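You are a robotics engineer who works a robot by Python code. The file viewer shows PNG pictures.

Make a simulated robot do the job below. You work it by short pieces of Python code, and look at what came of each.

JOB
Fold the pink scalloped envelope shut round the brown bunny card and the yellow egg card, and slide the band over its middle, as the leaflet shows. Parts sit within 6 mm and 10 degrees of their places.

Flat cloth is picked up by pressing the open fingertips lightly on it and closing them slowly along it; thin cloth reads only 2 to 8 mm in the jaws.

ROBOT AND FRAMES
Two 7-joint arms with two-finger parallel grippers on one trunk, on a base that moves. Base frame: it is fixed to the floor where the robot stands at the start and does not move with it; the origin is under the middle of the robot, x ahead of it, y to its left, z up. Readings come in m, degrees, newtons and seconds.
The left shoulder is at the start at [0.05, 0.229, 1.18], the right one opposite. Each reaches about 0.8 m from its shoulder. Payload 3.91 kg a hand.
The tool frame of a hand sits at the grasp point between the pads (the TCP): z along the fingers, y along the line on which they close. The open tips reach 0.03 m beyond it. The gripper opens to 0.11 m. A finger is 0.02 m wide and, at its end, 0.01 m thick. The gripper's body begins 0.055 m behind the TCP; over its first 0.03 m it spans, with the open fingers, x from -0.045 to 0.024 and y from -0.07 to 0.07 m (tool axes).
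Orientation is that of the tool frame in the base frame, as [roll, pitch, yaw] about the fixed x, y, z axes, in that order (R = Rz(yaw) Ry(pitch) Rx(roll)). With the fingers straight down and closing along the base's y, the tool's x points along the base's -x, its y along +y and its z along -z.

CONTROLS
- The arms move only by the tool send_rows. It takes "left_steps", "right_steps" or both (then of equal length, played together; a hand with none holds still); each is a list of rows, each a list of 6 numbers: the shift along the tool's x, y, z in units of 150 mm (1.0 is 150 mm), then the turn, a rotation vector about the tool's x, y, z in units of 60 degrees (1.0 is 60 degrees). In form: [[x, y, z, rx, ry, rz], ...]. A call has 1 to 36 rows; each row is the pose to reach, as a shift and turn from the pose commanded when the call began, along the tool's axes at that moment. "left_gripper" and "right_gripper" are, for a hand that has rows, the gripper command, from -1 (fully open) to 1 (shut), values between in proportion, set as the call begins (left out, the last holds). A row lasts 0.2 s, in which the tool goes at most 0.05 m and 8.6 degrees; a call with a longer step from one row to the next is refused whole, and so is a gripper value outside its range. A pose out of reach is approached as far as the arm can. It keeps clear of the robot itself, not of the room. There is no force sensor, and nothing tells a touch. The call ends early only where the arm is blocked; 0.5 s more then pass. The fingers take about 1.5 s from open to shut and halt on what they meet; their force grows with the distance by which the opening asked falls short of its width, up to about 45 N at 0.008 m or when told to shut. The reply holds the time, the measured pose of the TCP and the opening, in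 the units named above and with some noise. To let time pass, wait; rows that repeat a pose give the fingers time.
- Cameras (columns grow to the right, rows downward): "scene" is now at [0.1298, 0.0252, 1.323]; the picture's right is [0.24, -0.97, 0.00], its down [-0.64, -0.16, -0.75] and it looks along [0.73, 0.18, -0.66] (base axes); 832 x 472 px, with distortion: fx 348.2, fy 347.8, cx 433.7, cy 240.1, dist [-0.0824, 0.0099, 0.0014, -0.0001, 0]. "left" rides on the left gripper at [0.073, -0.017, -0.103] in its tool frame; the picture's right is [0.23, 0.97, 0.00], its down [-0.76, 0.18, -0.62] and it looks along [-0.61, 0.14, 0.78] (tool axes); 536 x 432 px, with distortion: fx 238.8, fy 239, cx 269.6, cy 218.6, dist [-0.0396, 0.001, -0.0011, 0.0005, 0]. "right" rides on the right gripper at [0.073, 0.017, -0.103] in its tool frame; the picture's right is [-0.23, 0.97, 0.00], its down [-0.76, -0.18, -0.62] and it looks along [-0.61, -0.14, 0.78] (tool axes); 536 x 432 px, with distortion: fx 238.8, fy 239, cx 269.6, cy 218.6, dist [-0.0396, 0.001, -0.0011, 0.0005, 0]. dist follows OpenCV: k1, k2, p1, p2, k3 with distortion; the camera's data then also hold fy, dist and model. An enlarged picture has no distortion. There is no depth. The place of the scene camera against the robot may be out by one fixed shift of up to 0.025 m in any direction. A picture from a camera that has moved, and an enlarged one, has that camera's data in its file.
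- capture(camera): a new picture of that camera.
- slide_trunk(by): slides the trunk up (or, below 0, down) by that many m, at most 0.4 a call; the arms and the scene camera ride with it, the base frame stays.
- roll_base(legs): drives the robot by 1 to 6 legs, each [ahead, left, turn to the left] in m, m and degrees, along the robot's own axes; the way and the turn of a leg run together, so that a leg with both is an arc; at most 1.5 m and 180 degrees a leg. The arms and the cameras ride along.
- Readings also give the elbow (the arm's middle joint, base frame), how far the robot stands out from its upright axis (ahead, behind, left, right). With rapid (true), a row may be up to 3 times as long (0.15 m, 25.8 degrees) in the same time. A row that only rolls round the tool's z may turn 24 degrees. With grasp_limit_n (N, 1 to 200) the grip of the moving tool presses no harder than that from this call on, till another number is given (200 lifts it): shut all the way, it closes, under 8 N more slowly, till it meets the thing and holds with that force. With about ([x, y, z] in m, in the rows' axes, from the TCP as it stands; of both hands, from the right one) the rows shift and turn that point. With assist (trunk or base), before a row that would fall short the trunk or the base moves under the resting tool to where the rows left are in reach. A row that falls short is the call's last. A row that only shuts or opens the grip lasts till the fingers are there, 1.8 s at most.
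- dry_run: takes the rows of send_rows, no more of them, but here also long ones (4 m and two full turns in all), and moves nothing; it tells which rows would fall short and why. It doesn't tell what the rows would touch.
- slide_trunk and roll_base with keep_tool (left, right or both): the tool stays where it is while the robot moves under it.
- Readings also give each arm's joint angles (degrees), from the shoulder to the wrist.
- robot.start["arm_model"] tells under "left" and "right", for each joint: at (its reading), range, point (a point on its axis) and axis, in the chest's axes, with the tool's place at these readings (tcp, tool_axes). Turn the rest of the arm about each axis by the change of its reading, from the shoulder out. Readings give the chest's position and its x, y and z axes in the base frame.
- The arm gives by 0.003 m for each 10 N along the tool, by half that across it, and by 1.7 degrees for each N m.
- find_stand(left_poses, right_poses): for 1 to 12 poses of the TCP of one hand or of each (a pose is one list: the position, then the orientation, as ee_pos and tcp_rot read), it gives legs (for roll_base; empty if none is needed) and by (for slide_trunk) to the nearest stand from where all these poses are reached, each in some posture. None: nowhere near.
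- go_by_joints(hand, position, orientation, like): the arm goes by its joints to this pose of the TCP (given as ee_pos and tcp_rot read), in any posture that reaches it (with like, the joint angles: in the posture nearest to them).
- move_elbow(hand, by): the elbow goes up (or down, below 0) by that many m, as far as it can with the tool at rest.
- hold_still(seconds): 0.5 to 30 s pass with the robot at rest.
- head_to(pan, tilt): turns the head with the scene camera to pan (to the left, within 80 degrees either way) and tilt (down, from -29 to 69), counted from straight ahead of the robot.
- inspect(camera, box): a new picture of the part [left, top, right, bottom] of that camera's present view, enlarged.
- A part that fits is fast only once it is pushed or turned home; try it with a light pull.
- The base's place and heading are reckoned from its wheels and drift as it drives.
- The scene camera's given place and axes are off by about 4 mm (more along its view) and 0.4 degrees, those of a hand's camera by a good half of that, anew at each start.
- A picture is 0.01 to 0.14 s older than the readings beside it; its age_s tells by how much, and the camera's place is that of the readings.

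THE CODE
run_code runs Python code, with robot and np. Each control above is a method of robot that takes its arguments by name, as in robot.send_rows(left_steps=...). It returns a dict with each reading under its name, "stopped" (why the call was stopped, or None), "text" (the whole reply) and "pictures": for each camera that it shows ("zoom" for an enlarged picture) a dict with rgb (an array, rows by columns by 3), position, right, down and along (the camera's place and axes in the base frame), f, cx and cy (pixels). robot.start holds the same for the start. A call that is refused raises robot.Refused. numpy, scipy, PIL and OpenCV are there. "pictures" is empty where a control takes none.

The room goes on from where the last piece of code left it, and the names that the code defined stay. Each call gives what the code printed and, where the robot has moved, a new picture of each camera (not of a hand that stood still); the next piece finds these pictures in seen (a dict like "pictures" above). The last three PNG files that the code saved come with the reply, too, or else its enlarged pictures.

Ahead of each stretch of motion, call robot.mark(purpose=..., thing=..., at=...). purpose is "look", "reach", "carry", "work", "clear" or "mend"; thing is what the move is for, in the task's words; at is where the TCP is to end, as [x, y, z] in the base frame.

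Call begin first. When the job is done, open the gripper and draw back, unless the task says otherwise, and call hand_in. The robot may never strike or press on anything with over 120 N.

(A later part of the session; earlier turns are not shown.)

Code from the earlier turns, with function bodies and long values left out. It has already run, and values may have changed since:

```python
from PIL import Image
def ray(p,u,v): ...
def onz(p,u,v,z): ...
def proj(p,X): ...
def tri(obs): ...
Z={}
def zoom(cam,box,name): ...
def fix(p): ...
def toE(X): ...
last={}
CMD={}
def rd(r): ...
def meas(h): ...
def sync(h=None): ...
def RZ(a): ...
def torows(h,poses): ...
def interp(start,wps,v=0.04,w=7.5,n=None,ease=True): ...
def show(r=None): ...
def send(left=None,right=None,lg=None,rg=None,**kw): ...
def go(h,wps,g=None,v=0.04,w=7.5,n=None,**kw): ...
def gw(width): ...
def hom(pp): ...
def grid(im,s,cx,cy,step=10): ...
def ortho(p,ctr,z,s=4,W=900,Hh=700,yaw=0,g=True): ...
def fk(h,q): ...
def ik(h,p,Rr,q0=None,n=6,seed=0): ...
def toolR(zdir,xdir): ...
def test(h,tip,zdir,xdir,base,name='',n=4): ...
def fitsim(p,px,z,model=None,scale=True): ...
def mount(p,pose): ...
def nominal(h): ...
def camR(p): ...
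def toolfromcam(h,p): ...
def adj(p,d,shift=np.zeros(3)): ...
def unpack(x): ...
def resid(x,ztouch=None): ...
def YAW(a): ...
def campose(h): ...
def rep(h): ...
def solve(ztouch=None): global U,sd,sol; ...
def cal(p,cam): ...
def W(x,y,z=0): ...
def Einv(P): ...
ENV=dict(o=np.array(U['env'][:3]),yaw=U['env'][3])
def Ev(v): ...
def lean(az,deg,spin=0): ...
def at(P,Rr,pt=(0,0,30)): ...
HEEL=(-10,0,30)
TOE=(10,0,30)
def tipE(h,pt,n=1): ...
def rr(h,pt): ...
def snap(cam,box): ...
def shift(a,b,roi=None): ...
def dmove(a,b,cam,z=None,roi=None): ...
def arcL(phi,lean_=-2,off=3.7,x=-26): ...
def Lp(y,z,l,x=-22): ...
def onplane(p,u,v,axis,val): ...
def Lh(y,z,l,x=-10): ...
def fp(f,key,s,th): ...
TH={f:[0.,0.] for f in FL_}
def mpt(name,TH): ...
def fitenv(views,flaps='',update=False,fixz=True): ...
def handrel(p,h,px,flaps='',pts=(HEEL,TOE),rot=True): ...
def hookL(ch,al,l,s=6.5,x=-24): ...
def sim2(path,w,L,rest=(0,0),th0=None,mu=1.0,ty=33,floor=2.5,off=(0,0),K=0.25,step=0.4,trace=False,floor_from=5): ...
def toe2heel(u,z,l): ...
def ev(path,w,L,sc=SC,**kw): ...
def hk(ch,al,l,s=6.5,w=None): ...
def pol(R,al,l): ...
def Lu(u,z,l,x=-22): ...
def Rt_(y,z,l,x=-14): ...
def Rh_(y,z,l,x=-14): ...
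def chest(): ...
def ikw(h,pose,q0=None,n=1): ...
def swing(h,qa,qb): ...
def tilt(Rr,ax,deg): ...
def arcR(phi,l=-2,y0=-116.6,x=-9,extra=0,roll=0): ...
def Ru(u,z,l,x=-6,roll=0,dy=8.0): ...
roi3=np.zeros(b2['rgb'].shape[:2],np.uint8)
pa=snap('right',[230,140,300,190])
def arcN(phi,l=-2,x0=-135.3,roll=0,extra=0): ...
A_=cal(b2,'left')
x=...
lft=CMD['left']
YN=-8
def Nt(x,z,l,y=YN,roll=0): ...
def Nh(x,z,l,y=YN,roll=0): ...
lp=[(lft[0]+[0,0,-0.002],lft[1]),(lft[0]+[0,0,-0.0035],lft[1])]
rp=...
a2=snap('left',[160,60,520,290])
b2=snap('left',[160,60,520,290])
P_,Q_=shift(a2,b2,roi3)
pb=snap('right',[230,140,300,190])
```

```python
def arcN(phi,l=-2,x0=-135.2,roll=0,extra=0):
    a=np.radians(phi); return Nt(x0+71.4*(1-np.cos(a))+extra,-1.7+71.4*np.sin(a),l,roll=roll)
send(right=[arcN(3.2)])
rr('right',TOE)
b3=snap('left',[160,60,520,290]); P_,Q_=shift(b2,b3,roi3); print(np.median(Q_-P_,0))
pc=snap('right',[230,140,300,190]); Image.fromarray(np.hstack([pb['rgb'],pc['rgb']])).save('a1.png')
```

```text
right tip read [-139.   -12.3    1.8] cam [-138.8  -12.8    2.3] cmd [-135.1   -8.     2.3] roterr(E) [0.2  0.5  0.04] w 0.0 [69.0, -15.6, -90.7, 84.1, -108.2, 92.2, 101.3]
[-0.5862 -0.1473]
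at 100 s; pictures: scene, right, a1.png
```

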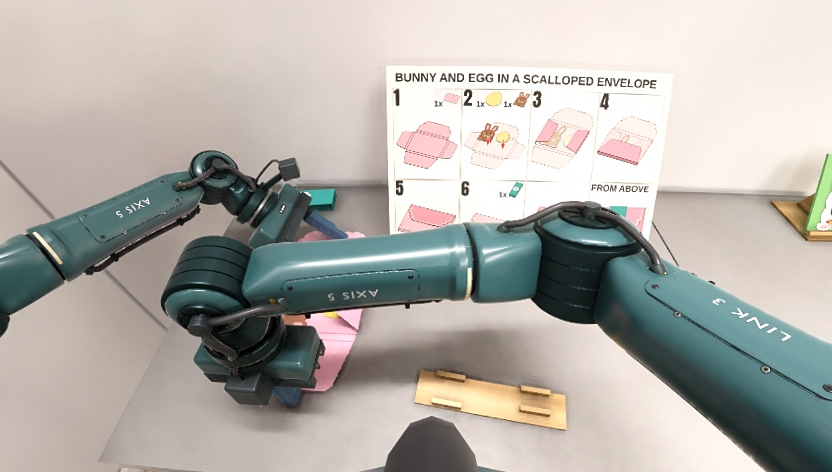

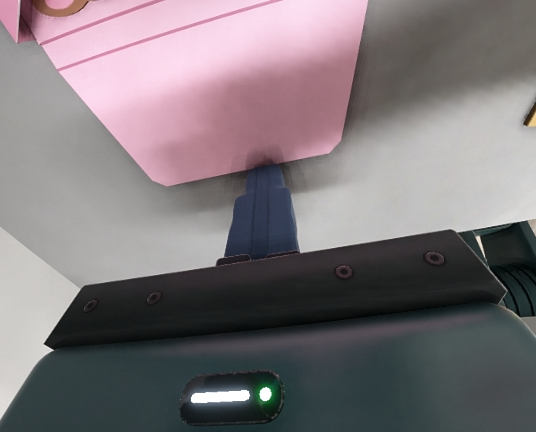

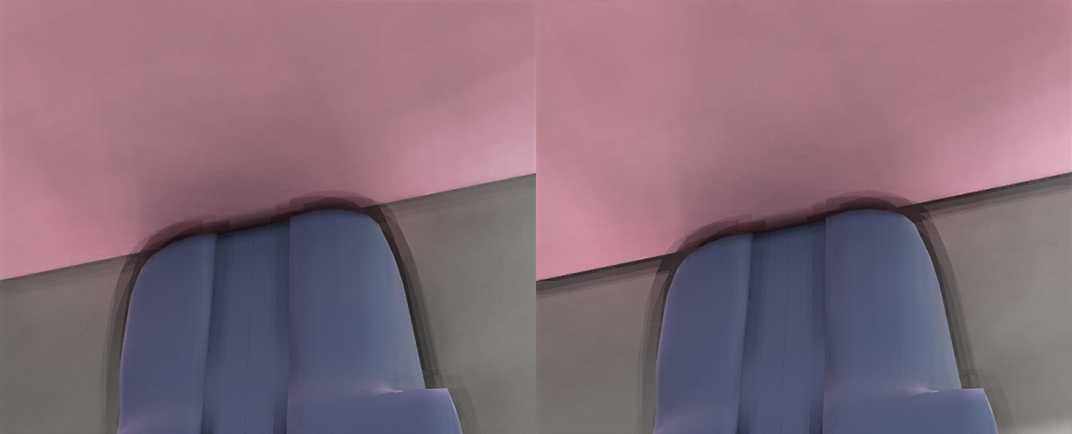

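```python
robot.mark(purpose='work',thing='bottom flap of the envelope',at=list(Nh(-40,12,35)[0]))
def arcN2(phi,e,l=-2):
    a=np.radians(phi); return Nt(-66.4-(71.4-e)*np.cos(a),-1.7+(71.4-e)*np.sin(a),l)
ps=[arcN2(9,3.1),arcN2(18,3.6),arcN2(28,4.0),arcN2(39,4.3),arcN2(50,4.5),arcN2(59,4.6)]
print(robot.dry_run(right_steps=torows('right',ps))['text'])
send(right=ps)
rr('right',TOE); rr('left',HEEL)
zoom('left',[176,40,536,300],'t2'); zoom('right',[60,0,440,260],'t3')
```

```text
every row is in reach
right tip read [-99.9 -12.8  55.3] cam [-100.5  -12.4   55.1] cmd [-100.8   -8.    55.6] roterr(E) [ 0.2  -0.   -0.16] w 0.0 [75.0, -15.4, -84.7, 80.7, -103.9, 96.2, 96.6]
left tip read [ 84.8 -15.8  -1.5] cam [ 83.5 -17.4  -1.8] cmd [ 82.5 -15.1  -9.5] roterr(E) [-0.81 -0.18  0.08] w 0.0606 [60.7, 44.9, -72.4, 74.6, -63.2, 66.3, -79.4]
at 102 s; pictures: scene, right, t2.png, t3.png
```

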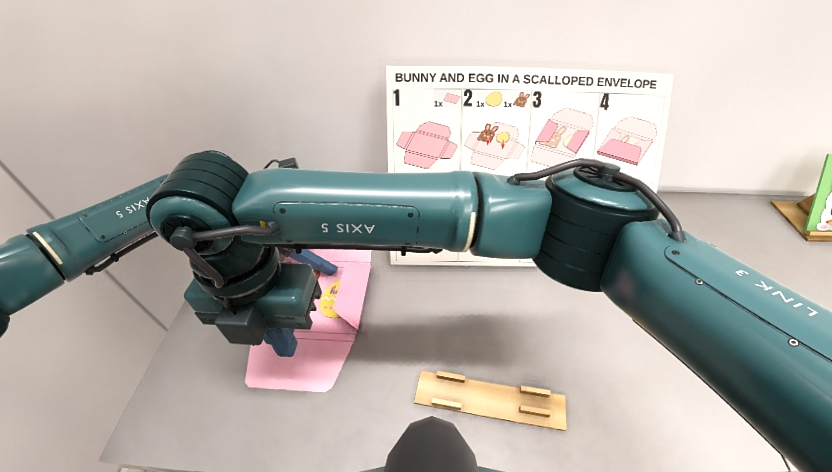

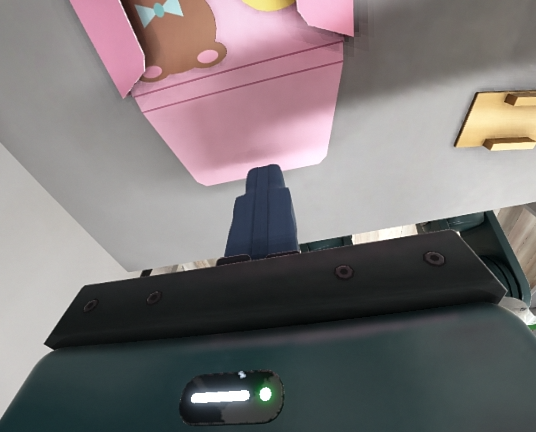

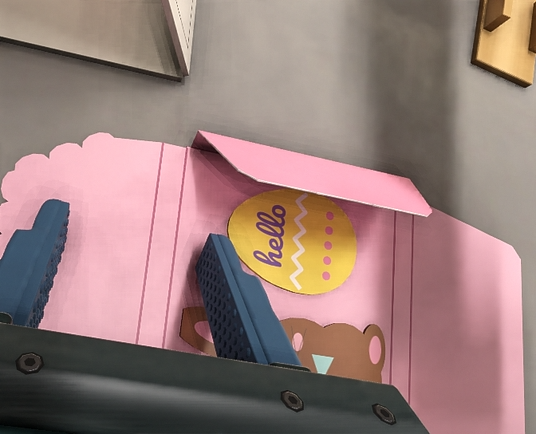

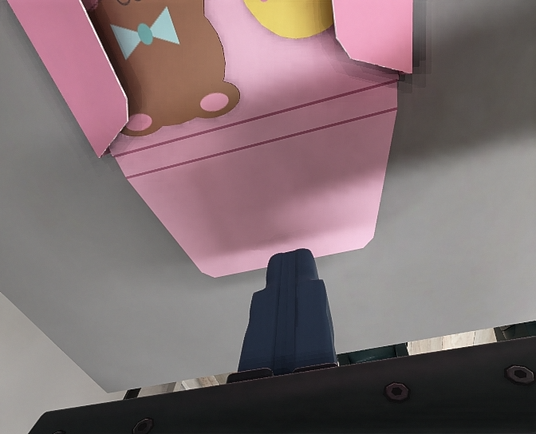

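```python
b4=snap('left',[160,60,520,290]); P_,Q_=shift(b3,b4,roi3); print(np.median(Q_-P_,0))
TH['N']=[0.5,0.5]
o,x=handrel(Z['t3'],'right',{'N1+':(215,277),'N0+':(201,272),'N1-':(364,247),'N0-':(373,238),'No+':(126,178),'NL':(112,157),'No-':(396,109),'NR':(398,79)},'N')
TH['N']=[0,0]
print(tipE('right',TOE)[2]-o[1])
zoom('scene',[235,345,355,405],'t1')
```

```text
[-0.2784  0.2793]
env off [ 5.05 -0.87  1.78 -0.09  0.   -0.11] rms 0.84 {'N': array([-5.2,  4.9])} tool pts [[-125.6, -11.8, 54.0], [-105.6, -11.8, 53.3]]
[4.7666 3.8061 2.2423]
at 102 s; pictures: t1.png
```

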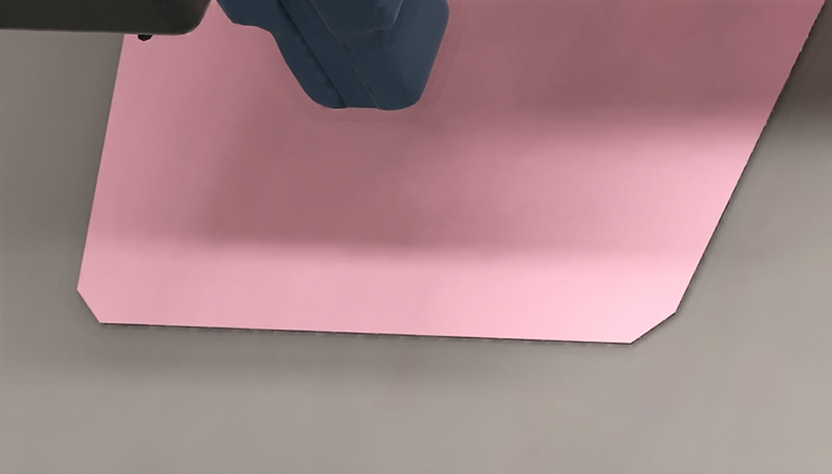

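```python
def tipmove(a,b,cam,roi,pt):
    d,n,e=dmove(a,b,cam,roi=roi); t,Rt=toolfromcam(cam,a); r=Einv(t+Rt.apply(np.array(pt)/1000.))-Einv(a['position'])
    return np.round(d[:3]+np.cross(np.radians(d[3:]),r),2),d,n,e
m=np.zeros(a2['rgb'].shape[:2],np.uint8); m[110:215,20:230]=255; m[190:350,270:470]=255; m[110:300,100:215]=255; m[180:260,40:110]=0
print(tipmove(a2,b2,'left',m,HEEL))
print(tipmove(b2,b4,'left',m,HEEL))
zoom('left',[290,165,360,235],'t2'); zoom('left',[175,140,245,210],'t3'); zoom('scene',[305,225,365,285],'t1')
```

```text
(array([-2.59, -1.98, -0.25]), array([-2.2 , -1.1 , -0.5 , -0.35,  0.11, -0.16]), 37, 0.09)
(array([-0.55, -0.18, -0.22]), array([-0.24,  0.1 , -0.32, -0.11,  0.11, -0.03]), 34, 0.22)
at 102 s; pictures: t2.png, t3.png, t1.png
```

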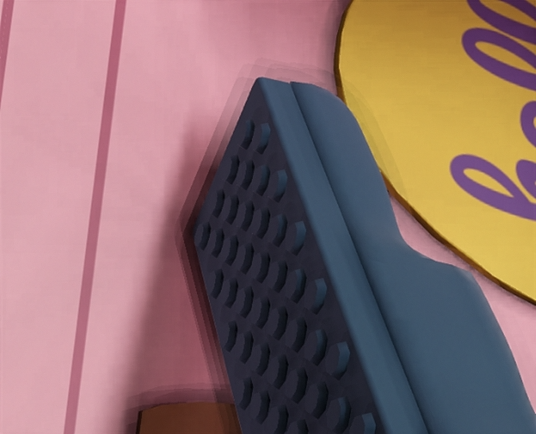

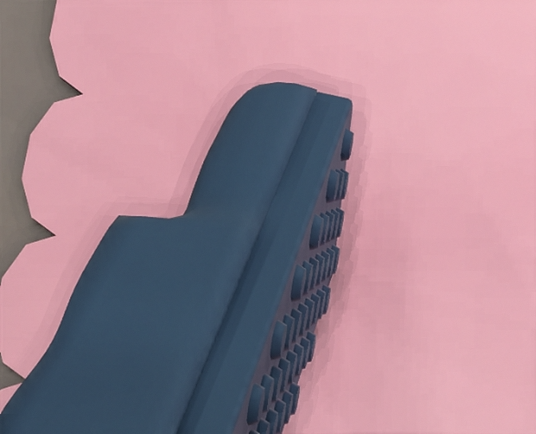

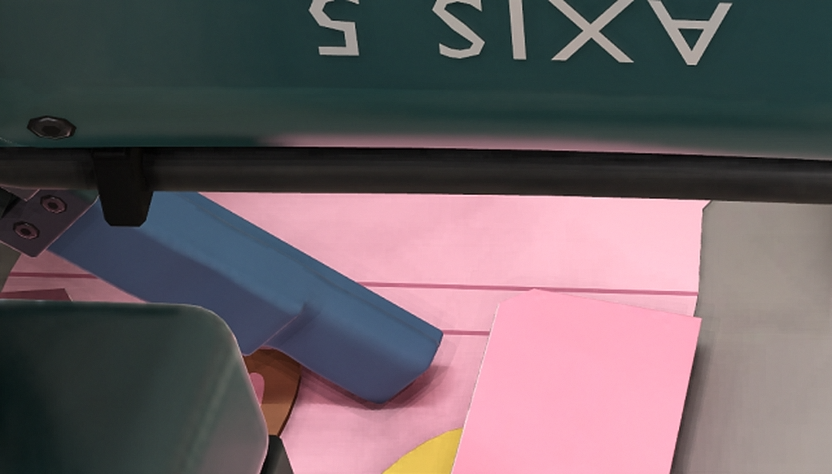

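```python
robot.mark(purpose='mend',thing='bottom flap of the envelope',at=list(Nt(-139,-11,-4)[0]))
ps=interp(CMD['right'],[Nt(-135,30,-3),Nt(-143.5,8,-4)],v=0.025)+[Nt(-143.5,1,-4),Nt(-142.5,-3,-4),Nt(-140.5,-3,-4),Nt(-139,-3,-4)]
send(right=ps)
rr('right',TOE); pa=snap('right',[230,140,300,190]); Image.fromarray(pa['rgb']).save('a1.png')
```

```text
right tip read [-141.9  -12.6   -1.8] cam [-141.2  -10.6   -1.6] cmd [-139.   -8.   -3.] roterr(E) [ 0.    0.1  -0.05] w 0.0 [68.6, -15.6, -91.0, 83.2, -107.0, 91.4, 100.6]
at 104 s; pictures: scene, right, a1.png
```

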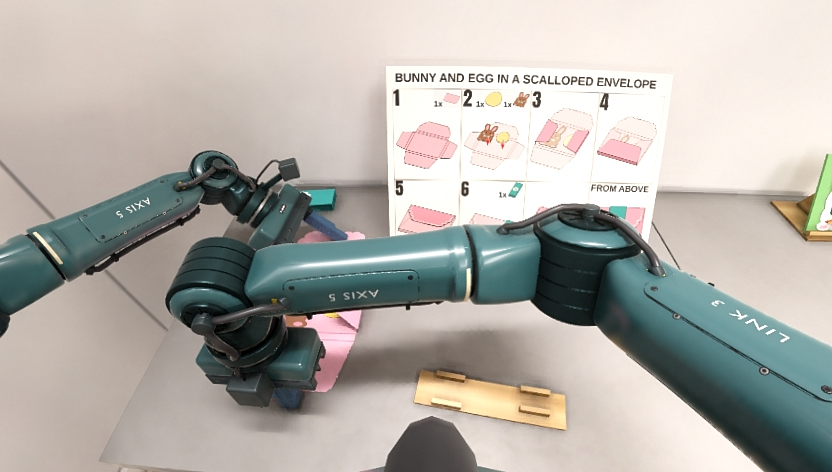

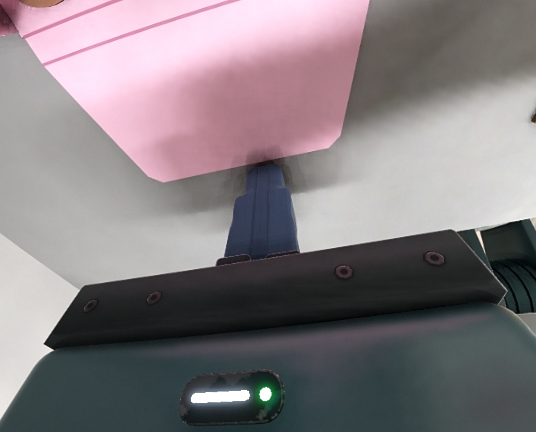

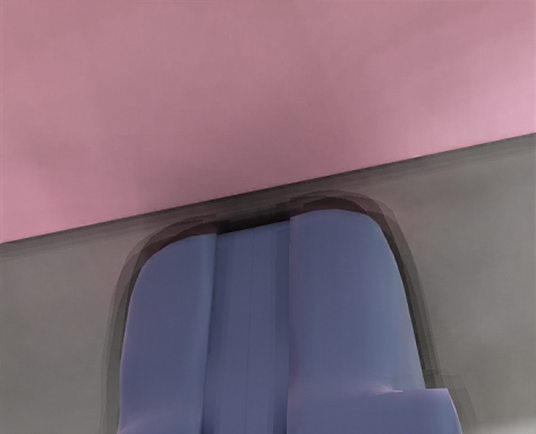

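```python
send(right=[Nt(-137,-3,-4),Nt(-135.5,-3,-4),Nt(-135.5,-3,-4),Nt(-135.5,-7.5,-4),Nt(-135.5,-12,-4),Nt(-135.5,-12,-4),Nt(-133,-12,-4),Nt(-130.5,-12,-4)])
rr('right',TOE); pa=snap('right',[230,140,300,190]); b5=snap('left',[160,60,520,290]); P_,Q_=shift(b4,b5,roi3); print(np.median(Q_-P_,0))
Image.fromarray(pa['rgb']).save('a1.png')
```

```text
right tip read [-137.   -10.8   -1.2] cam [-137.3   -9.5   -1.7] cmd [-130.5   -8.   -12. ] roterr(E) [0.5  0.4  0.31] w 0.0 [68.7, -15.6, -90.7, 81.8, -106.6, 90.9, 99.0]
[-5.465  -0.3255]
at 106 s; pictures: scene, right, a1.png
```

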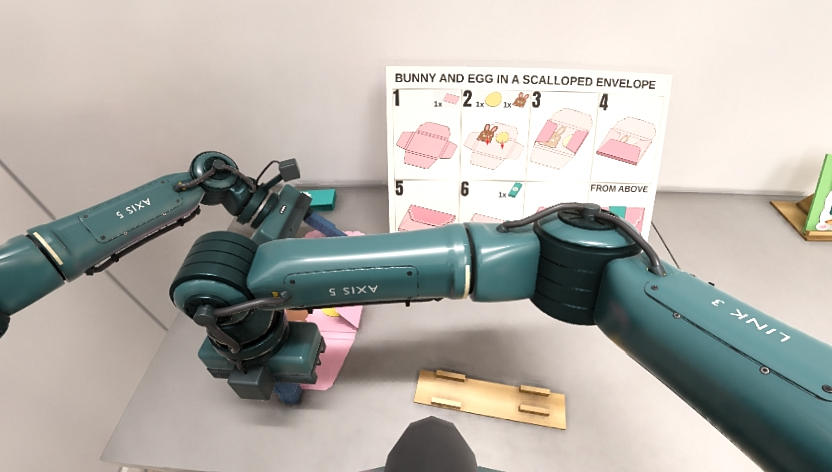

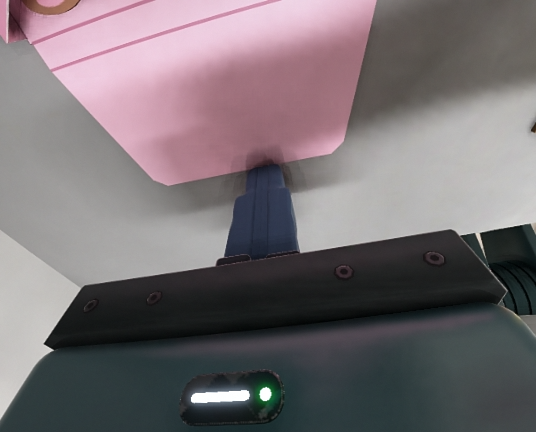

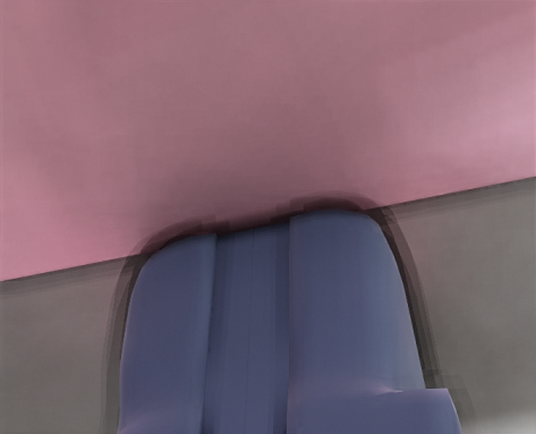

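```python
robot.mark(purpose='work',thing='bottom flap of the envelope',at=list(Nt(-98,57,-2)[0]))
def arcN3(phi,s,e=2.0,l=-3):
    a=np.radians(phi); return Nt(-63.9+s-(71.4-e)*np.cos(a),-1.7+(71.4-e)*np.sin(a),l)
ps=[Nt(-131,-3,-4),arcN3(3,2.2),arcN3(9,3.0),arcN3(17,3.8),arcN3(27,4.5),arcN3(38,5.0,2.3),arcN3(49,5.3,2.6),arcN3(58,5.4,2.8)]
send(right=ps)
rr('right',TOE); b6=snap('left',[160,60,520,290]); P_,Q_=shift(b5,b6,roi3); print(np.median(Q_-P_,0))
zoom('left',[176,40,536,300],'t2'); zoom('right',[60,0,440,260],'t3')
```

```text
right tip read [-94.2 -12.   56.6] cam [-94.3 -11.9  55.5] cmd [-94.9  -8.   56.5] roterr(E) [ 0.2  -0.1   0.14] w 0.0 [75.6, -15.3, -84.6, 79.0, -102.5, 95.8, 94.8]
[-3.5709 -2.1222]
at 108 s; pictures: scene, right, t2.png, t3.png
```

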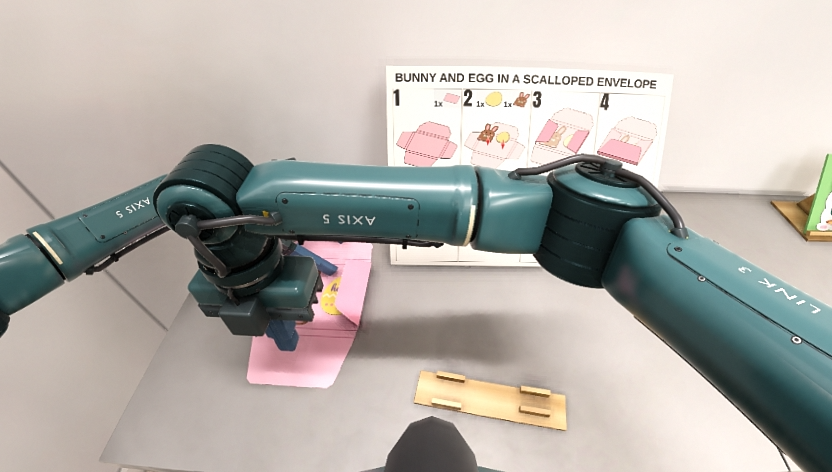

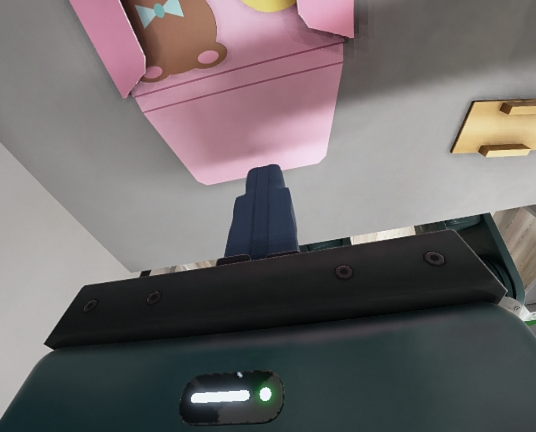

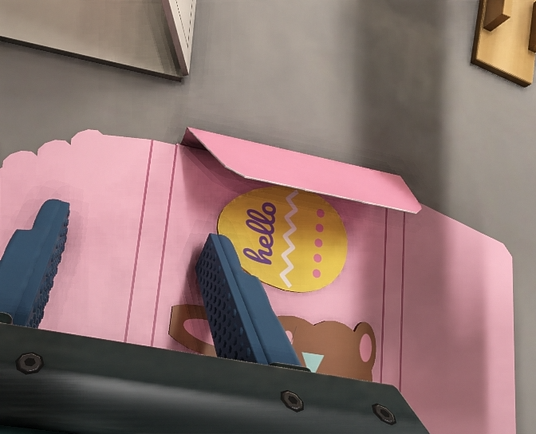

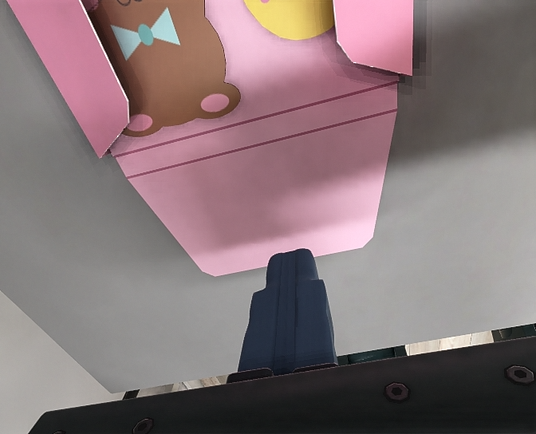

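```python
TZ=0.8613
sc=cal(seen['scene'],'scene')
zoom('scene',[85,400,215,472],'t1'); zoom('scene',[205,170,345,250],'t2'); zoom('right',[0,140,220,300],'t3')
```

```text
at 108 s; pictures: t1.png, t2.png, t3.png
```

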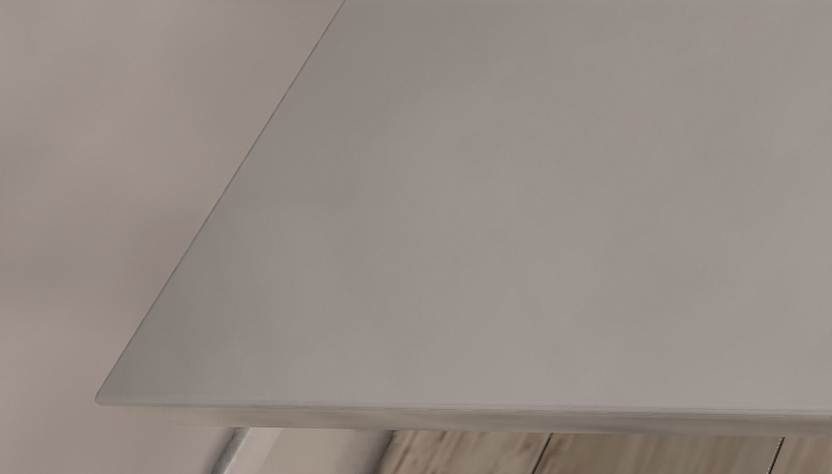

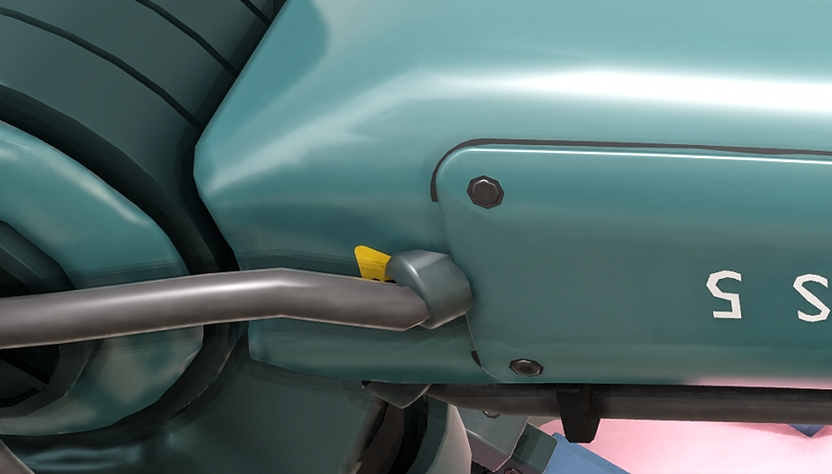

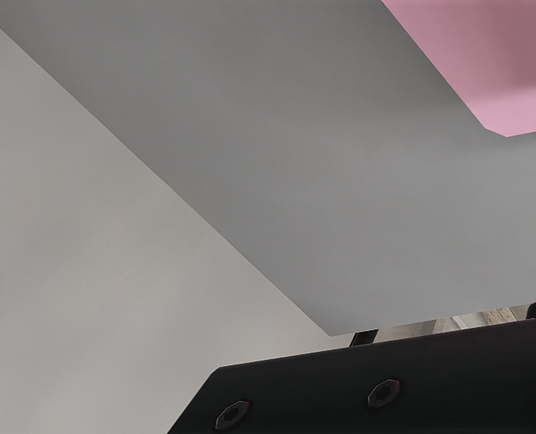

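```python
s1=cal(Z['t1'],'scene'); r1=cal(Z['t3'],'right'); s2=cal(Z['s_env2'],'scene')
c1=onz(s1,95,401,TZ); c2=onz(r1,331,336,TZ); e1=onz(s1,345,0,TZ); e2=onz(r1,0,28,TZ); e3=onz(s2,180,0,TZ); e4=onz(s2,0,283,TZ); n1=onz(s1,832,409,TZ)
print(c1,c2,e1,e2,e3,e4,n1)
ang=lambda a,b: np.degrees(np.arctan2(b[1]-a[1],b[0]-a[0]))
print(ang(c1,e1),ang(c2,e2),ang(c1,e3),ang(c1,n1)+90)
o,x=handrel(snap('right',[60,0,440,260]),'right',{'N1+':(216,276),'N0+':(202,271),'N1-':(364,247),'N0-':(373,238),'No+':(126,178),'NL':(112,157),'No-':(396,112),'NR':(398,82)})
ENV['o']=W(x[0],x[1],0); ENV['yaw']+=x[5]; print(ENV)
```

```text
[0.3312 0.4285 0.8613] [0.3367 0.4262 0.8613] [0.4074 0.4459 0.8613] [0.5164 0.4682 0.8613] [0.7096 0.512  0.8613] [0.4929 0.4652 0.8613] [0.3648 0.2803 0.8613]
12.833849187175925 13.159247473623397 12.438103669757187 12.758262183224048
env off [ 9.91 -0.17  0.99 -0.01 -0.39 -0.01] rms 1.39 {} tool pts [[-123.8, -11.8, 56.4], [-103.8, -11.7, 55.2]]
{'o': array([0.6172, 0.2797, 0.862 ]), 'yaw': np.float64(11.339160824440787)}
at 108 s; pictures: 406_zoom.png
```

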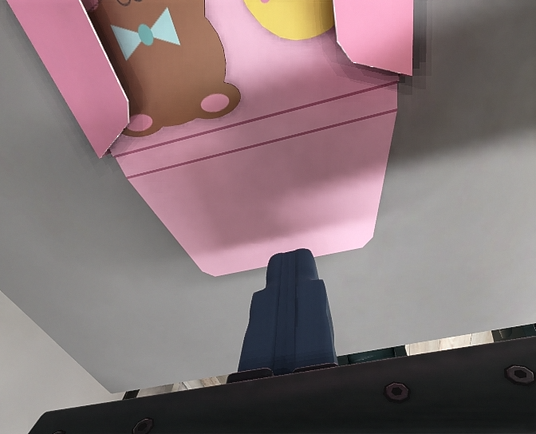

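```python
TAB=dict(o=np.array([0.3330,0.4275,0.862]),yaw=12.7)
def Tw(x,y,z=0): return TAB['o']+RZ(TAB['yaw']).apply(np.array([x,y,z])/1000.)
def Tinv(P): return RZ(TAB['yaw']).inv().apply(np.array(P)-TAB['o'])*1000
print('env in table frame',Tinv(ENV['o']),ENV['yaw']-TAB['yaw'],'base',Tinv([0.2284,0.0038,0.862]))
ENV0=dict(ENV)
def trial(h,pose,dz=0,q0=None):
    cp,cR=chest(); cp=cp+[0,0,dz]
    q,e,el=ik(h,cR.inv().apply(pose[0]-cp),cR.inv()*pose[1],q0=np.array(q0 or last[h+'_joint angles']),n=1); return np.round(q),round(e,1),np.round(Tinv(cp+cR.apply(el)))
XC=165
ENV=dict(o=Tw(XC,-30),yaw=TAB['yaw'])
for dz in(0,-0.08):
    print('dz',dz)
    print(' hold R',trial('right',Rh_(-15,0,55,48),dz,[56,16,-78,93,-104,39,-21]))
    print(' hold R az60',trial('right',at((48,-15,0),lean(65,55),HEEL),dz,[56,16,-78,93,-104,39,-21]))
    print(' hold R near flap',trial('right',at((-25,-25,6),lean(70,45),HEEL),dz,[56,16,-78,93,-104,39,-21]))
    print(' L near',trial('left',at((-125,38,-20),lean(-90,50),TOE),dz),trial('left',at((-125,38,-20),lean(-70,50),TOE),dz))
    print(' L far',trial('left',at((118,38,-20),lean(-90,50),TOE),dz),trial('left',at((118,38,-20),lean(-70,50),TOE),dz))
    for b in(0,20,35):
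        zd=Ev([np.sin(np.radians(b)),-np.cos(np.radians(b)),0])
        for sx in(1,-1):
            Rp=toolR(zd,Ev([sx,0,0])); print(' pinch',b,sx,trial('left',at((25,42,7),Rp),dz,[30,60,-60,100,-10,70,-40 if sx>0 else 130]))
ENV=ENV0
```

```text
env in table frame [ 244.7144 -206.6161    0.    ] -1.360839175559212 base [-195.1898 -390.3381    0.    ]
dz 0
 hold R (array([ 62., -20., -88.,  50., -89.,  32., -35.]), np.float64(0.0), array([ 106., -496.,  186.]))
 hold R az60 (array([  59.,  -19.,  -93.,   64., -150.,   35.,   38.]), np.float64(0.0), array([ 101., -499.,  174.]))
 hold R near flap (array([  64.,  -20.,  -96.,   75., -140.,   48.,   38.]), np.float64(0.0), array([ 109., -494.,  193.]))
 L near (array([  25.,   97.,  -74.,   94.,  -27.,   64., -133.]), np.float64(0.0), array([-155.,  147.,  339.])) (array([  37.,  104.,  -93.,  102.,  -12.,   49., -135.]), np.float64(0.0), array([-186.,  142.,  363.]))
 L far (array([  60.,   53.,  -77.,   37.,  -45.,   90., -118.]), np.float64(0.0), array([ 24.,  75., 223.])) (array([ 41.,  66., -57.,  63., -46.,  68., -99.]), np.float64(0.0), array([-52., 114., 221.]))
 pinch 0 1 (array([ 48.,  55., -91.,  29.,  -0., 115., -43.]), np.float64(6.8), array([ -7.,  79., 188.]))
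 pinch 0 -1 (array([ 48.,  55., -91.,  29.,  -0., 115., 137.]), np.float64(6.8), array([ -7.,  79., 188.]))
 pinch 20 1 (array([ 18.,  67., -52.,  55.,  -2.,  91., -38.]), np.float64(0.0), array([-97., 116., 194.]))
 pinch 20 -1 (array([ 33.,  69., -78.,  55.,  10.,  91., 135.]), np.float64(0.0), array([-78., 120., 215.]))
 pinch 35 1 (array([  1.,  74., -45.,  71.,  14.,  74., -48.]), np.float64(0.0), array([-136.,  132.,  224.]))
 pinch 35 -1 (array([ 19.,  77., -69.,  71.,  23.,  76., 126.]), np.float64(0.0), array([-118.,  135.,  240.]))
dz -0.08
 hold R (array([ 73., -17., -88.,  60., -90.,  34., -22.]), np.float64(0.0), array([ 132., -508.,  154.]))
 hold R az60 (array([  73.,  -18.,  -93.,   72., -141.,   41.,   44.]), np.float64(0.0), array([ 130., -503.,  156.]))
 hold R near flap (array([  79.,  -20.,  -94.,   80., -129.,   51.,   43.]), np.float64(0.0), array([ 132., -492.,  182.]))
 L near (array([  41.,  107.,  -79.,  102.,  -30.,   71., -123.]), np.float64(0.0), array([-196.,  139.,  295.])) (array([  50.,  115.,  -92.,  110.,  -23.,   56., -119.]), np.float64(0.0), array([-240.,  125.,  313.]))
 L far (array([  64.,   61.,  -72.,   51.,  -48.,   92., -106.]), np.float64(0.0), array([  0., 101., 174.])) (array([ 43.,  72., -51.,  72., -49.,  72., -88.]), np.float64(0.0), array([-69., 128., 169.]))
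 pinch 0 1 (array([ 38.,  66., -57.,  50., -14., 110., -26.]), np.float64(0.0), array([-56., 113., 133.]))
 pinch 0 -1 (array([ 56.,  68., -90.,  50.,  -0., 109., 146.]), np.float64(0.0), array([-39., 117., 164.]))
 pinch 20 1 (array([ 11.,  79., -42.,  71.,   2.,  85., -33.]), np.float64(0.0), array([-124.,  139.,  171.]))
 pinch 20 -1 (array([ 32.,  81., -69.,  71.,   9.,  85., 142.]), np.float64(0.0), array([-112.,  141.,  188.]))
 pinch 35 1 (array([  9.,  90., -56.,  85.,  26.,  71., -50.]), np.float64(0.0), array([-138.,  147.,  225.]))
 pinch 35 -1 (array([  9.,  90., -56.,  85.,  26.,  71., 130.]), np.float64(0.0), array([-138.,  147.,  225.]))
at 108 s; pictures: none, as the robot has not moved
```

```python
def trial2(h,pose,b,q0):
    cp=Tw(b[0],b[1]); cp[2]=1.18+b[3]; cR=RZ(TAB['yaw']+b[2])
    q,e,el=ik(h,cR.inv().apply(pose[0]-cp),cR.inv()*pose[1],q0=np.array(q0),n=1); return ' '.join('%4d'%a for a in q)+' e%.0f'%e+' el '+str(np.round(Tinv(cp+cR.apply(el))).astype(int))
ENV=dict(o=Tw(XC,-30),yaw=TAB['yaw'])
QR=[56,16,-78,93,-104,39,-21]; QL=[50,55,-70,80,-45,70,-100]
def pinchR(b,sx=1): return toolR(Ev([np.sin(np.radians(b)),-np.cos(np.radians(b)),0]),Ev([sx,0,0]))
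poses=[('right','hold',Rh_(-15,0,55,48),QR),('right','holdN',at((-25,-25,6),lean(85,45),HEEL),QR),('right','band',at((0,-105,18),lean(90,30),HEEL),QR),
 ('left','near',at((-125,38,-20),lean(-90,50),TOE),QL),('left','top',at((-50,20,70),lean(-90,50),TOE),QL),('left','far',at((118,38,-20),lean(-80,50),TOE),QL),('left','pinch20',at((25,42,7),pinchR(20)),[30,60,-60,70,0,80,-40]),('left','pinch10',at((25,42,7),pinchR(10)),[30,60,-60,70,0,80,-40]),
 ('left','fetch',(np.r_[0.81,0.41,0.895],YAW(12.7+94)),[80,20,-90,50,-90,80,-20])]
for b in[(-215,-385,22,-0.05),(-250,-345,20,-0.05),(-290,-300,15,-0.07),(-330,-250,8,-0.08)]:
    print(b,'leg dist',round(np.hypot(b[0]-37,b[1]+28)))
    for h,n,p_,q0 in poses: print('  ',n.ljust(8),trial2(h,p_,b,q0))
ENV=ENV0
```

```text
(-215, -385, 22, -0.05) leg dist 437
   hold       67   13  -84   82 -113   32    1 e0 el [ 199 -519  153]
   holdN      74    8  -90   94 -128   47   32 e0 el [ 203 -493  183]
   band       82   16  -91   99 -106   58   17 e0 el [ 221 -531  228]
   near       59   67  -77   86  -50   81 -104 e0 el [-246  149  202]
   top        78   57  -84   80  -45   86  -93 e0 el [-184  147  234]
   far        74   14  -67    7  -64   94 -112 e13 el [ -3  12 192]
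   pinch20    55   40  -72   40  -13   92  -23 e0 el [-130   95  131]
   pinch10    63   23  -93    8   -2  114  -28 e4 el [-52  42 137]
   fetch      85  -15  -88    7  -94   77  -84 e90 el [  55 -140  247]
(-250, -345, 20, -0.05) leg dist 428
   hold       67   17  -82   82 -102   33  -11 e0 el [ 163 -515  154]
   holdN      72   14  -88   96 -123   46   23 e0 el [ 169 -500  177]
   band       81   22  -89   99 -102   59    8 e0 el [ 183 -536  223]
   near       58   64  -75   89  -51   77  -98 e0 el [-250  187  193]
   top        77   54  -83   81  -46   82  -89 e0 el [-184  180  229]
   far        73   11  -62    7  -67   91 -109 e14 el [-17  32 192]
   pinch20    54   38  -70   45  -15   85  -22 e0 el [-147  128  125]
   pinch10    61   23  -75   14  -17  108  -25 e0 el [-74  76 134]
   fetch      85  -16  -89    7  -93   74  -81 e113 el [  29 -117  247]
(-290, -300, 15, -0.07) leg dist 425
   hold       69   16  -79   76  -88   37  -27 e0 el [ 110 -502  143]
   holdN      75   17  -86   94 -111   45    9 e0 el [ 118 -503  171]
   band       83   23  -87   94  -94   60   -4 e0 el [ 125 -534  213]
   near       57   65  -72   94  -52   72  -89 e0 el [-250  232  175]
   top        77   55  -79   84  -47   78  -81 e0 el [-181  218  210]
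   far        75   12  -61    7  -68   90 -104 e8 el [-24  58 181]
   pinch20    51   42  -65   55  -16   75  -18 e0 el [-166  175  105]
   pinch10    59   33  -73   36  -15   92  -20 e0 el [-115  147  118]
   fetch      87  -15  -87    7  -94   74  -77 e130 el [  9 -89 235]
(-330, -250, 8, -0.08) leg dist 429
   hold       71   11  -77   65  -74   44  -45 e0 el [  47 -470  142]
   holdN      75   15  -84   88  -98   46   -7 e0 el [  53 -494  166]
   band       84   20  -86   85  -85   62  -19 e0 el [  57 -517  209]
   near       53   68  -67   99  -54   67  -82 e0 el [-241  277  165]
   top        76   57  -77   88  -49   74  -74 e0 el [-171  258  200]
   far        76   16  -71   11  -56   86  -99 e0 el [-29  94 172]
   pinch20    46   46  -59   63  -17   66  -16 e0 el [-174  220   92]
   pinch10    56   40  -68   48  -15   82  -18 e0 el [-131  198  106]
   fetch      87  -12  -84    7  -97   74  -74 e144 el [ -5 -58 229]
at 108 s; pictures: none, as the robot has not moved
```

```python
XC=145
ENV=ENV0
pl,Rl_=CMD['left']; rel_p=RZ(ENV['yaw']).inv().apply(pl-ENV['o'])+[0,0,0.0055]; rel_R=RZ(ENV['yaw']).inv()*Rl_
print(rel_p, tipE('left',HEEL))
ENV1=dict(o=Tw(XC,-31),yaw=TAB['yaw'])
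endL=(ENV1['o']+RZ(ENV1['yaw']).apply(rel_p),RZ(ENV1['yaw'])*rel_R)
startL=(pl+[0,0,0.0055],Rl_)
ENV=dict(TAB); parkR=at((110,-330,85),lean(80,40),HEEL); midR=at((125,-270,85),lean(35,15),HEEL); ENV=ENV0
lp=[startL]+interp(startL,[endL],v=0.018)
rp=interp(CMD['right'],[midR,parkR],v=0.03,w=7.5)
n=max(len(lp),len(rp)); print(len(lp),len(rp),robot.dry_run(left_steps=torows('left',lp+[lp[-1]]*(n-len(lp))),right_steps=torows('right',rp+[rp[-1]]*(n-len(rp))))['text'])
print(trial('right',parkR),trial('left',endL))
```

```text
[ 0.0731 -0.0008  0.0243] (array([ 74.1243, -17.6764,  -2.1838]), array([ 74.8334, -16.7889,  -1.2825]), array([ 72.6335, -14.9526,  -9.5   ]))
14 14 every row is in reach
(array([  70.,   31.,  -85.,  132., -121.,   60.,   23.]), np.float64(0.0), array([ 118., -759.,  226.])) (array([ 49.,  72., -67.,  83., -53.,  73., -98.]), np.float64(0.0), array([-62., 127., 252.]))
at 108 s; pictures: scene
```

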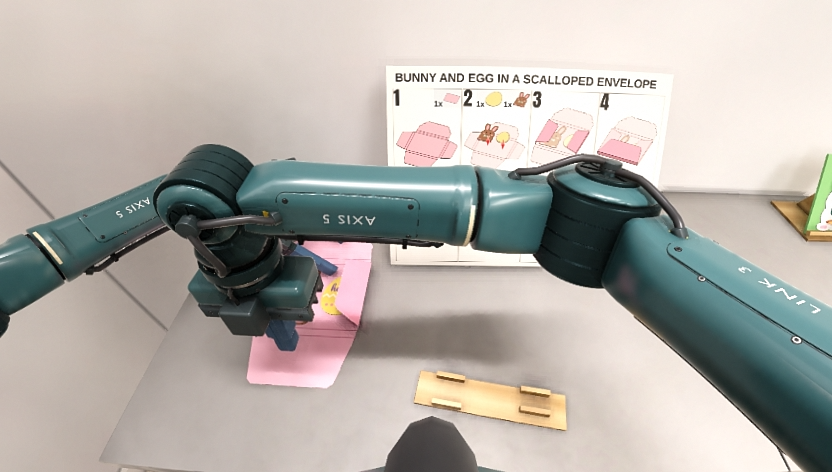

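```python
robot.mark(purpose='carry',thing='pink envelope, to the table edge',at=list(endL[0]))
d=endL[0]-startL[0]; d/=np.linalg.norm(d)
a2=snap('left',[160,60,520,290])
send(left=[startL,(startL[0]+d*0.003,startL[1]),(startL[0]+d*0.010,startL[1])],right=rp[:3])
b2=snap('left',[160,60,520,290]); print(tipmove(a2,b2,'left',m,HEEL)); rr('left',HEEL)
Image.fromarray(np.hstack([a2['rgb'],b2['rgb']])).save('a1.png')
```

```text
(array([-2.04,  2.21,  0.2 ]), array([-1.48,  1.47,  0.31,  0.25,  0.15, -0.25]), 36, 0.17)
left tip read [68.4 -7.6 -2.2] cam [67.9 -7.6 -2.2] cmd [67.5 -6.4 -4. ] roterr(E) [-0.3  -0.06  0.03] w 0.0605 [60.4, 46.7, -72.4, 76.3, -63.3, 66.5, -79.1]
at 109 s; pictures: scene, right, left, a1.png
```

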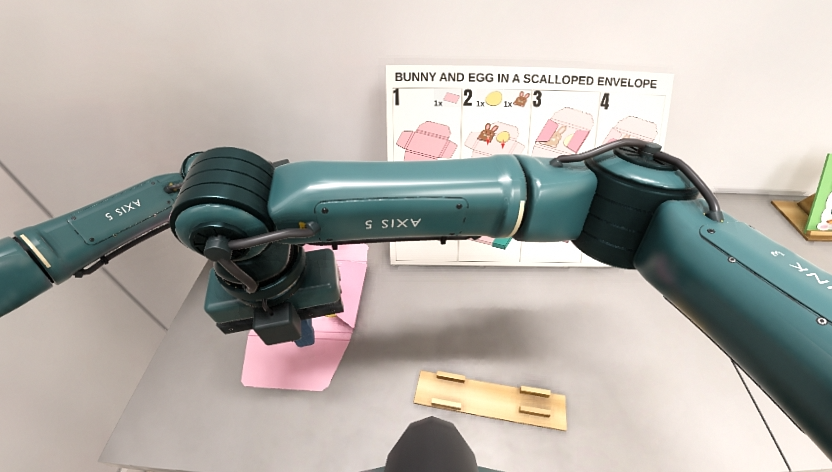

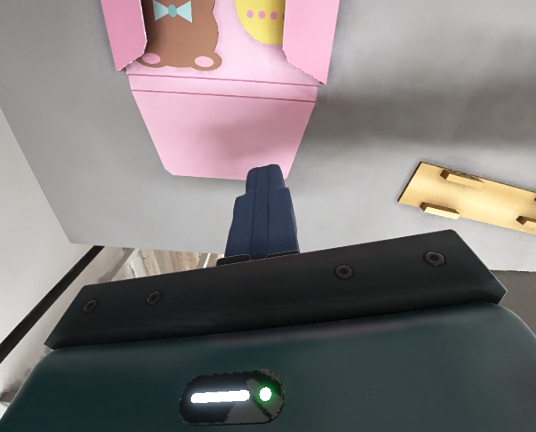

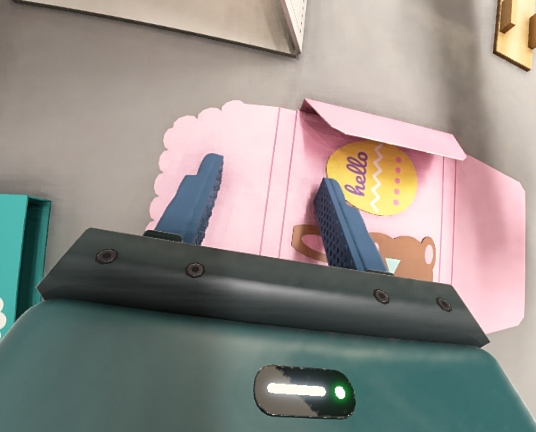

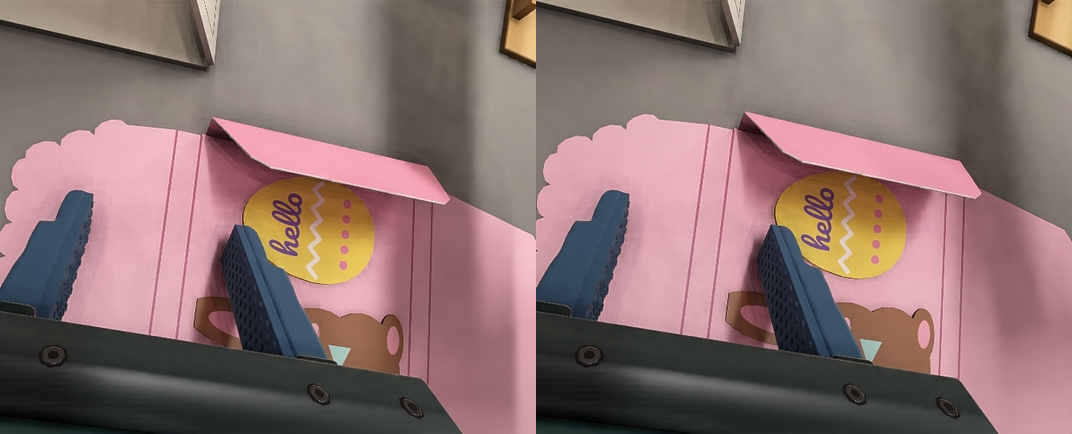

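```python
p1=startL[0]+[0,0,0.001]
send(left=[(p1+d*0.016,startL[1]),(p1+d*0.032,startL[1]),(p1+d*0.045,startL[1])],right=rp[3:6])
b3=snap('left',[160,60,520,290]); print(tipmove(b2,b3,'left',m,HEEL)); rr('left',HEEL)
Image.fromarray(np.hstack([b2['rgb'],b3['rgb']])).save('a1.png')
```

```text
(array([-6.  ,  9.45,  1.08]), array([-6.01,  6.51,  1.77,  0.92, -0.36, -1.51]), 32, 0.73)
left tip read [48.5 22.2 -1.4] cam [50.9 20.7 -2. ] cmd [49.7 23.7 -3. ] roterr(E) [-0.2   0.01 -0.04] w 0.0605 [58.6, 52.1, -71.4, 79.7, -62.0, 67.3, -81.2]
at 111 s; pictures: scene, right, left, a1.png
```

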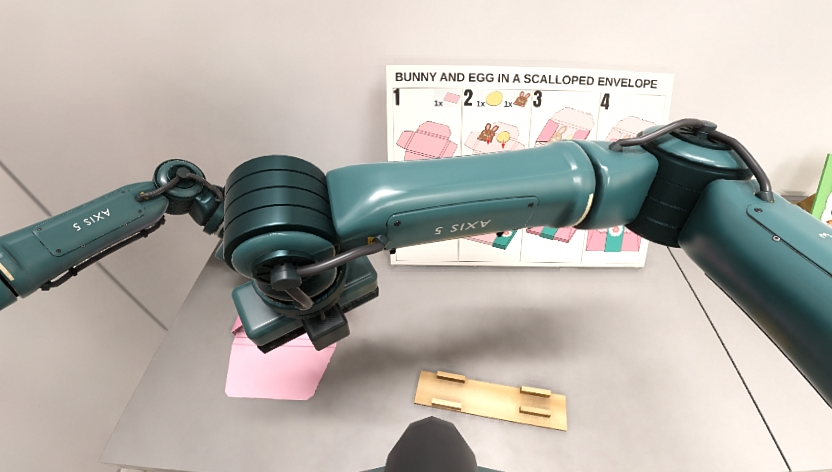

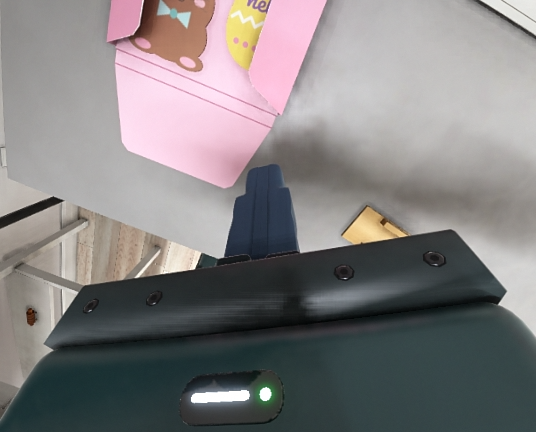

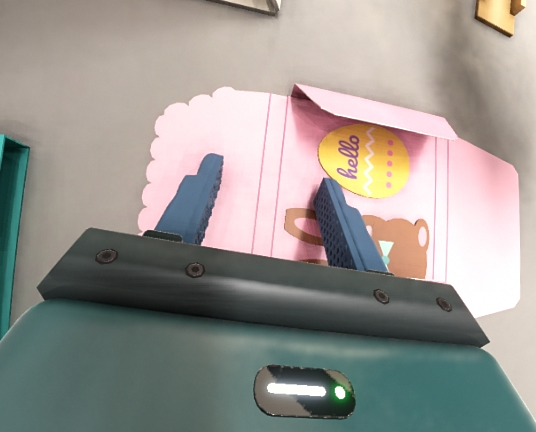

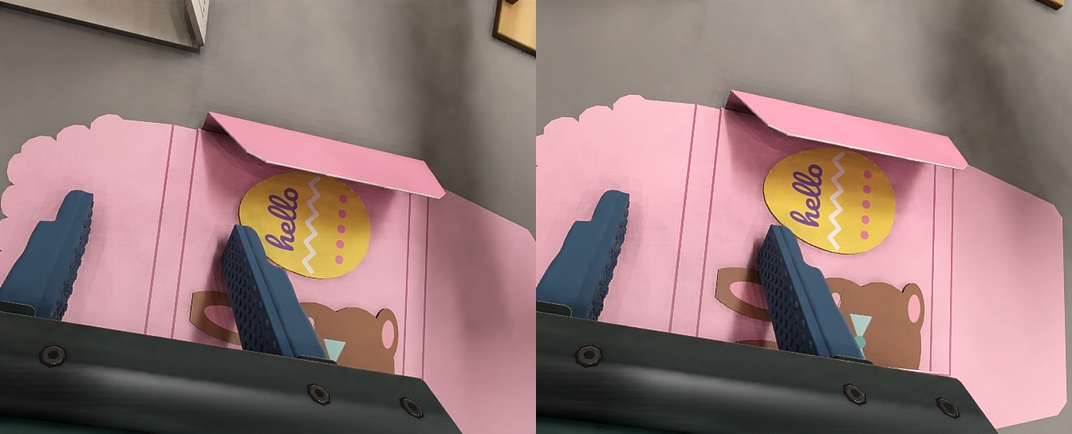

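```python
import inspect as _ins
for c in ['scene','left','right']:
    p=robot.capture(camera=c)['pictures'][c]; Z['c_'+c]=p
    Image.fromarray(p['rgb']).resize((p['rgb'].shape[1]*2,p['rgb'].shape[0]*2),Image.LANCZOS).save('c_'+c+'.png')
print({k:v for k,v in last.items() if k not in('text','pictures')})
print(TH)
```

```text
{'stopped': None, 't': 110.5, 'left_ee_pos': [0.658, 0.3251, 0.8888], 'left_tcp_rot': [-180.0, -45.2, -80.5], 'left_grip_width': 0.0605, 'left_joint angles': [58.6, 52.1, -71.4, 79.7, -62.0, 67.3, -81.2], 'left_elbow': [0.3437, 0.5059, 1.0807], 'right_ee_pos': [0.5168, 0.1925, 0.9763], 'right_tcp_rot': [-179.7, -14.5, 46.7], 'right_grip_width': 0.0, 'right_joint angles': [81.2, -1.6, -87.3, 106.4, -111.6, 90.9, 73.2], 'right_elbow': [0.621, -0.1115, 1.1327], 'trunk travel left (down, up)': [-0.401, 0.102], 'robot x, y, heading': [0.2273, -0.0, 13.3], 'stands out': [0.555, 0.295, 0.528, 0.295], 'chest position': [0.2282, 0.0025, 1.1825], 'chest axes': [[0.9734, 0.2292, 0.0002], [-0.2292, 0.9734, 0.0002], [-0.0002, -0.0002, 1.0]], 'head pan, tilt': [0.0, 46.0], 'arm_model': {'left': {'at': [-13.27, 119.74, 39.32, 124.85, -53.07, 91.01, -131.01], 'range': [[-66.0, 170.0], [-23.0, 147.0], [-147.0, 147.0], [2.0, 144.0], [-164.0, 164.0], [-115.0, 115.0], [-172.0, 172.0]], 'point': [[0.05, 0.1646, 0.0], [0.05, 0.229, 0.0], [0.0606, 0.3098, 0.0449], [0.1029, 0.4919, 0.1568], [0.1778, 0.4301, 0.1706], [0.3118, 0.2763, 0.1742], [0.3118, 0.2763, 0.1192]], 'axis': [[0.0, -1.0, 0.0], [0.9733, 0.0, -0.2296], [-0.1139, -0.8683, -0.4828], [0.4625, 0.3837, -0.7992], [-0.6565, 0.7541, -0.0179], [0.7542, 0.6566, 0.0], [-0.0002, 0.0002, 1.0]], 'slides': [False, False, False, False, False, False, False], 'tcp': [0.3118, 0.2763, -0.0158], 'tool_axes': [[-1.0, -0.0005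, -0.0002], [-0.0005, 1.0, -0.0002], [0.0002, -0.0002, -1.0]]}, 'right': {'at': [97.73, 18.26, -78.35, 109.25, -78.25, 100.67, -87.12], 'range': [[-66.0, 170.0], [-23.0, 147.0], [-147.0, 147.0], [2.0, 144.0], [-164.0, 164.0], [-115.0, 115.0], [-172.0, 172.0]], 'point': [[0.05, -0.1646, 0.0], [0.05, -0.229, 0.0], [0.1375, -0.2581, 0.0119], [0.3472, -0.3075, 0.0444], [0.3622, -0.2131, 0.0663], [0.3522, -0.0129, 0.1042], [0.3522, -0.0129, 0.0492]], 'axis': [[0.0, -1.0, 0.0], [0.1345, 0.0, -0.9909], [0.941, -0.3134, 0.1277], [-0.1944, -0.1918, 0.962], [-0.0488, 0.9814, 0.1858], [-0.9988, -0.0496, -0.0001], [0.0001, 0.0007, -1.0]], 'slides': [False, False, False, False, False, False, False], 'tcp': [0.3522, -0.0128, -0.0858], 'tool_axes': [[-1.0, 0.0007, -0.0001], [0.0007, 1.0, 0.0007], [0.0001, 0.0007, -1.0]]}}, "right joints allow a turn about the tool's z of": [110.0, -250.0], 'stopped in leg 1': "the robot was blocked (the scanner: something stands in the base's way); the commanded pose is now the measured one", "left joints allow a turn about the tool's z of": [90.0, -280.0], 'left hand out of reach, approached as far as the arm can': 'row 4 (row 4: joint 1, 2 at its end (1 is at the shoulder); short by 0.004 m and 0.0 degrees)'}
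{'L': [np.float64(77.13671429826344), np.float64(74.98665851471192)], 'R': [78, 73], 'N': [0, 0], 'F': [0.0, 0.0]}
at 111 s; pictures: c_scene.png, c_left.png, c_right.png
```

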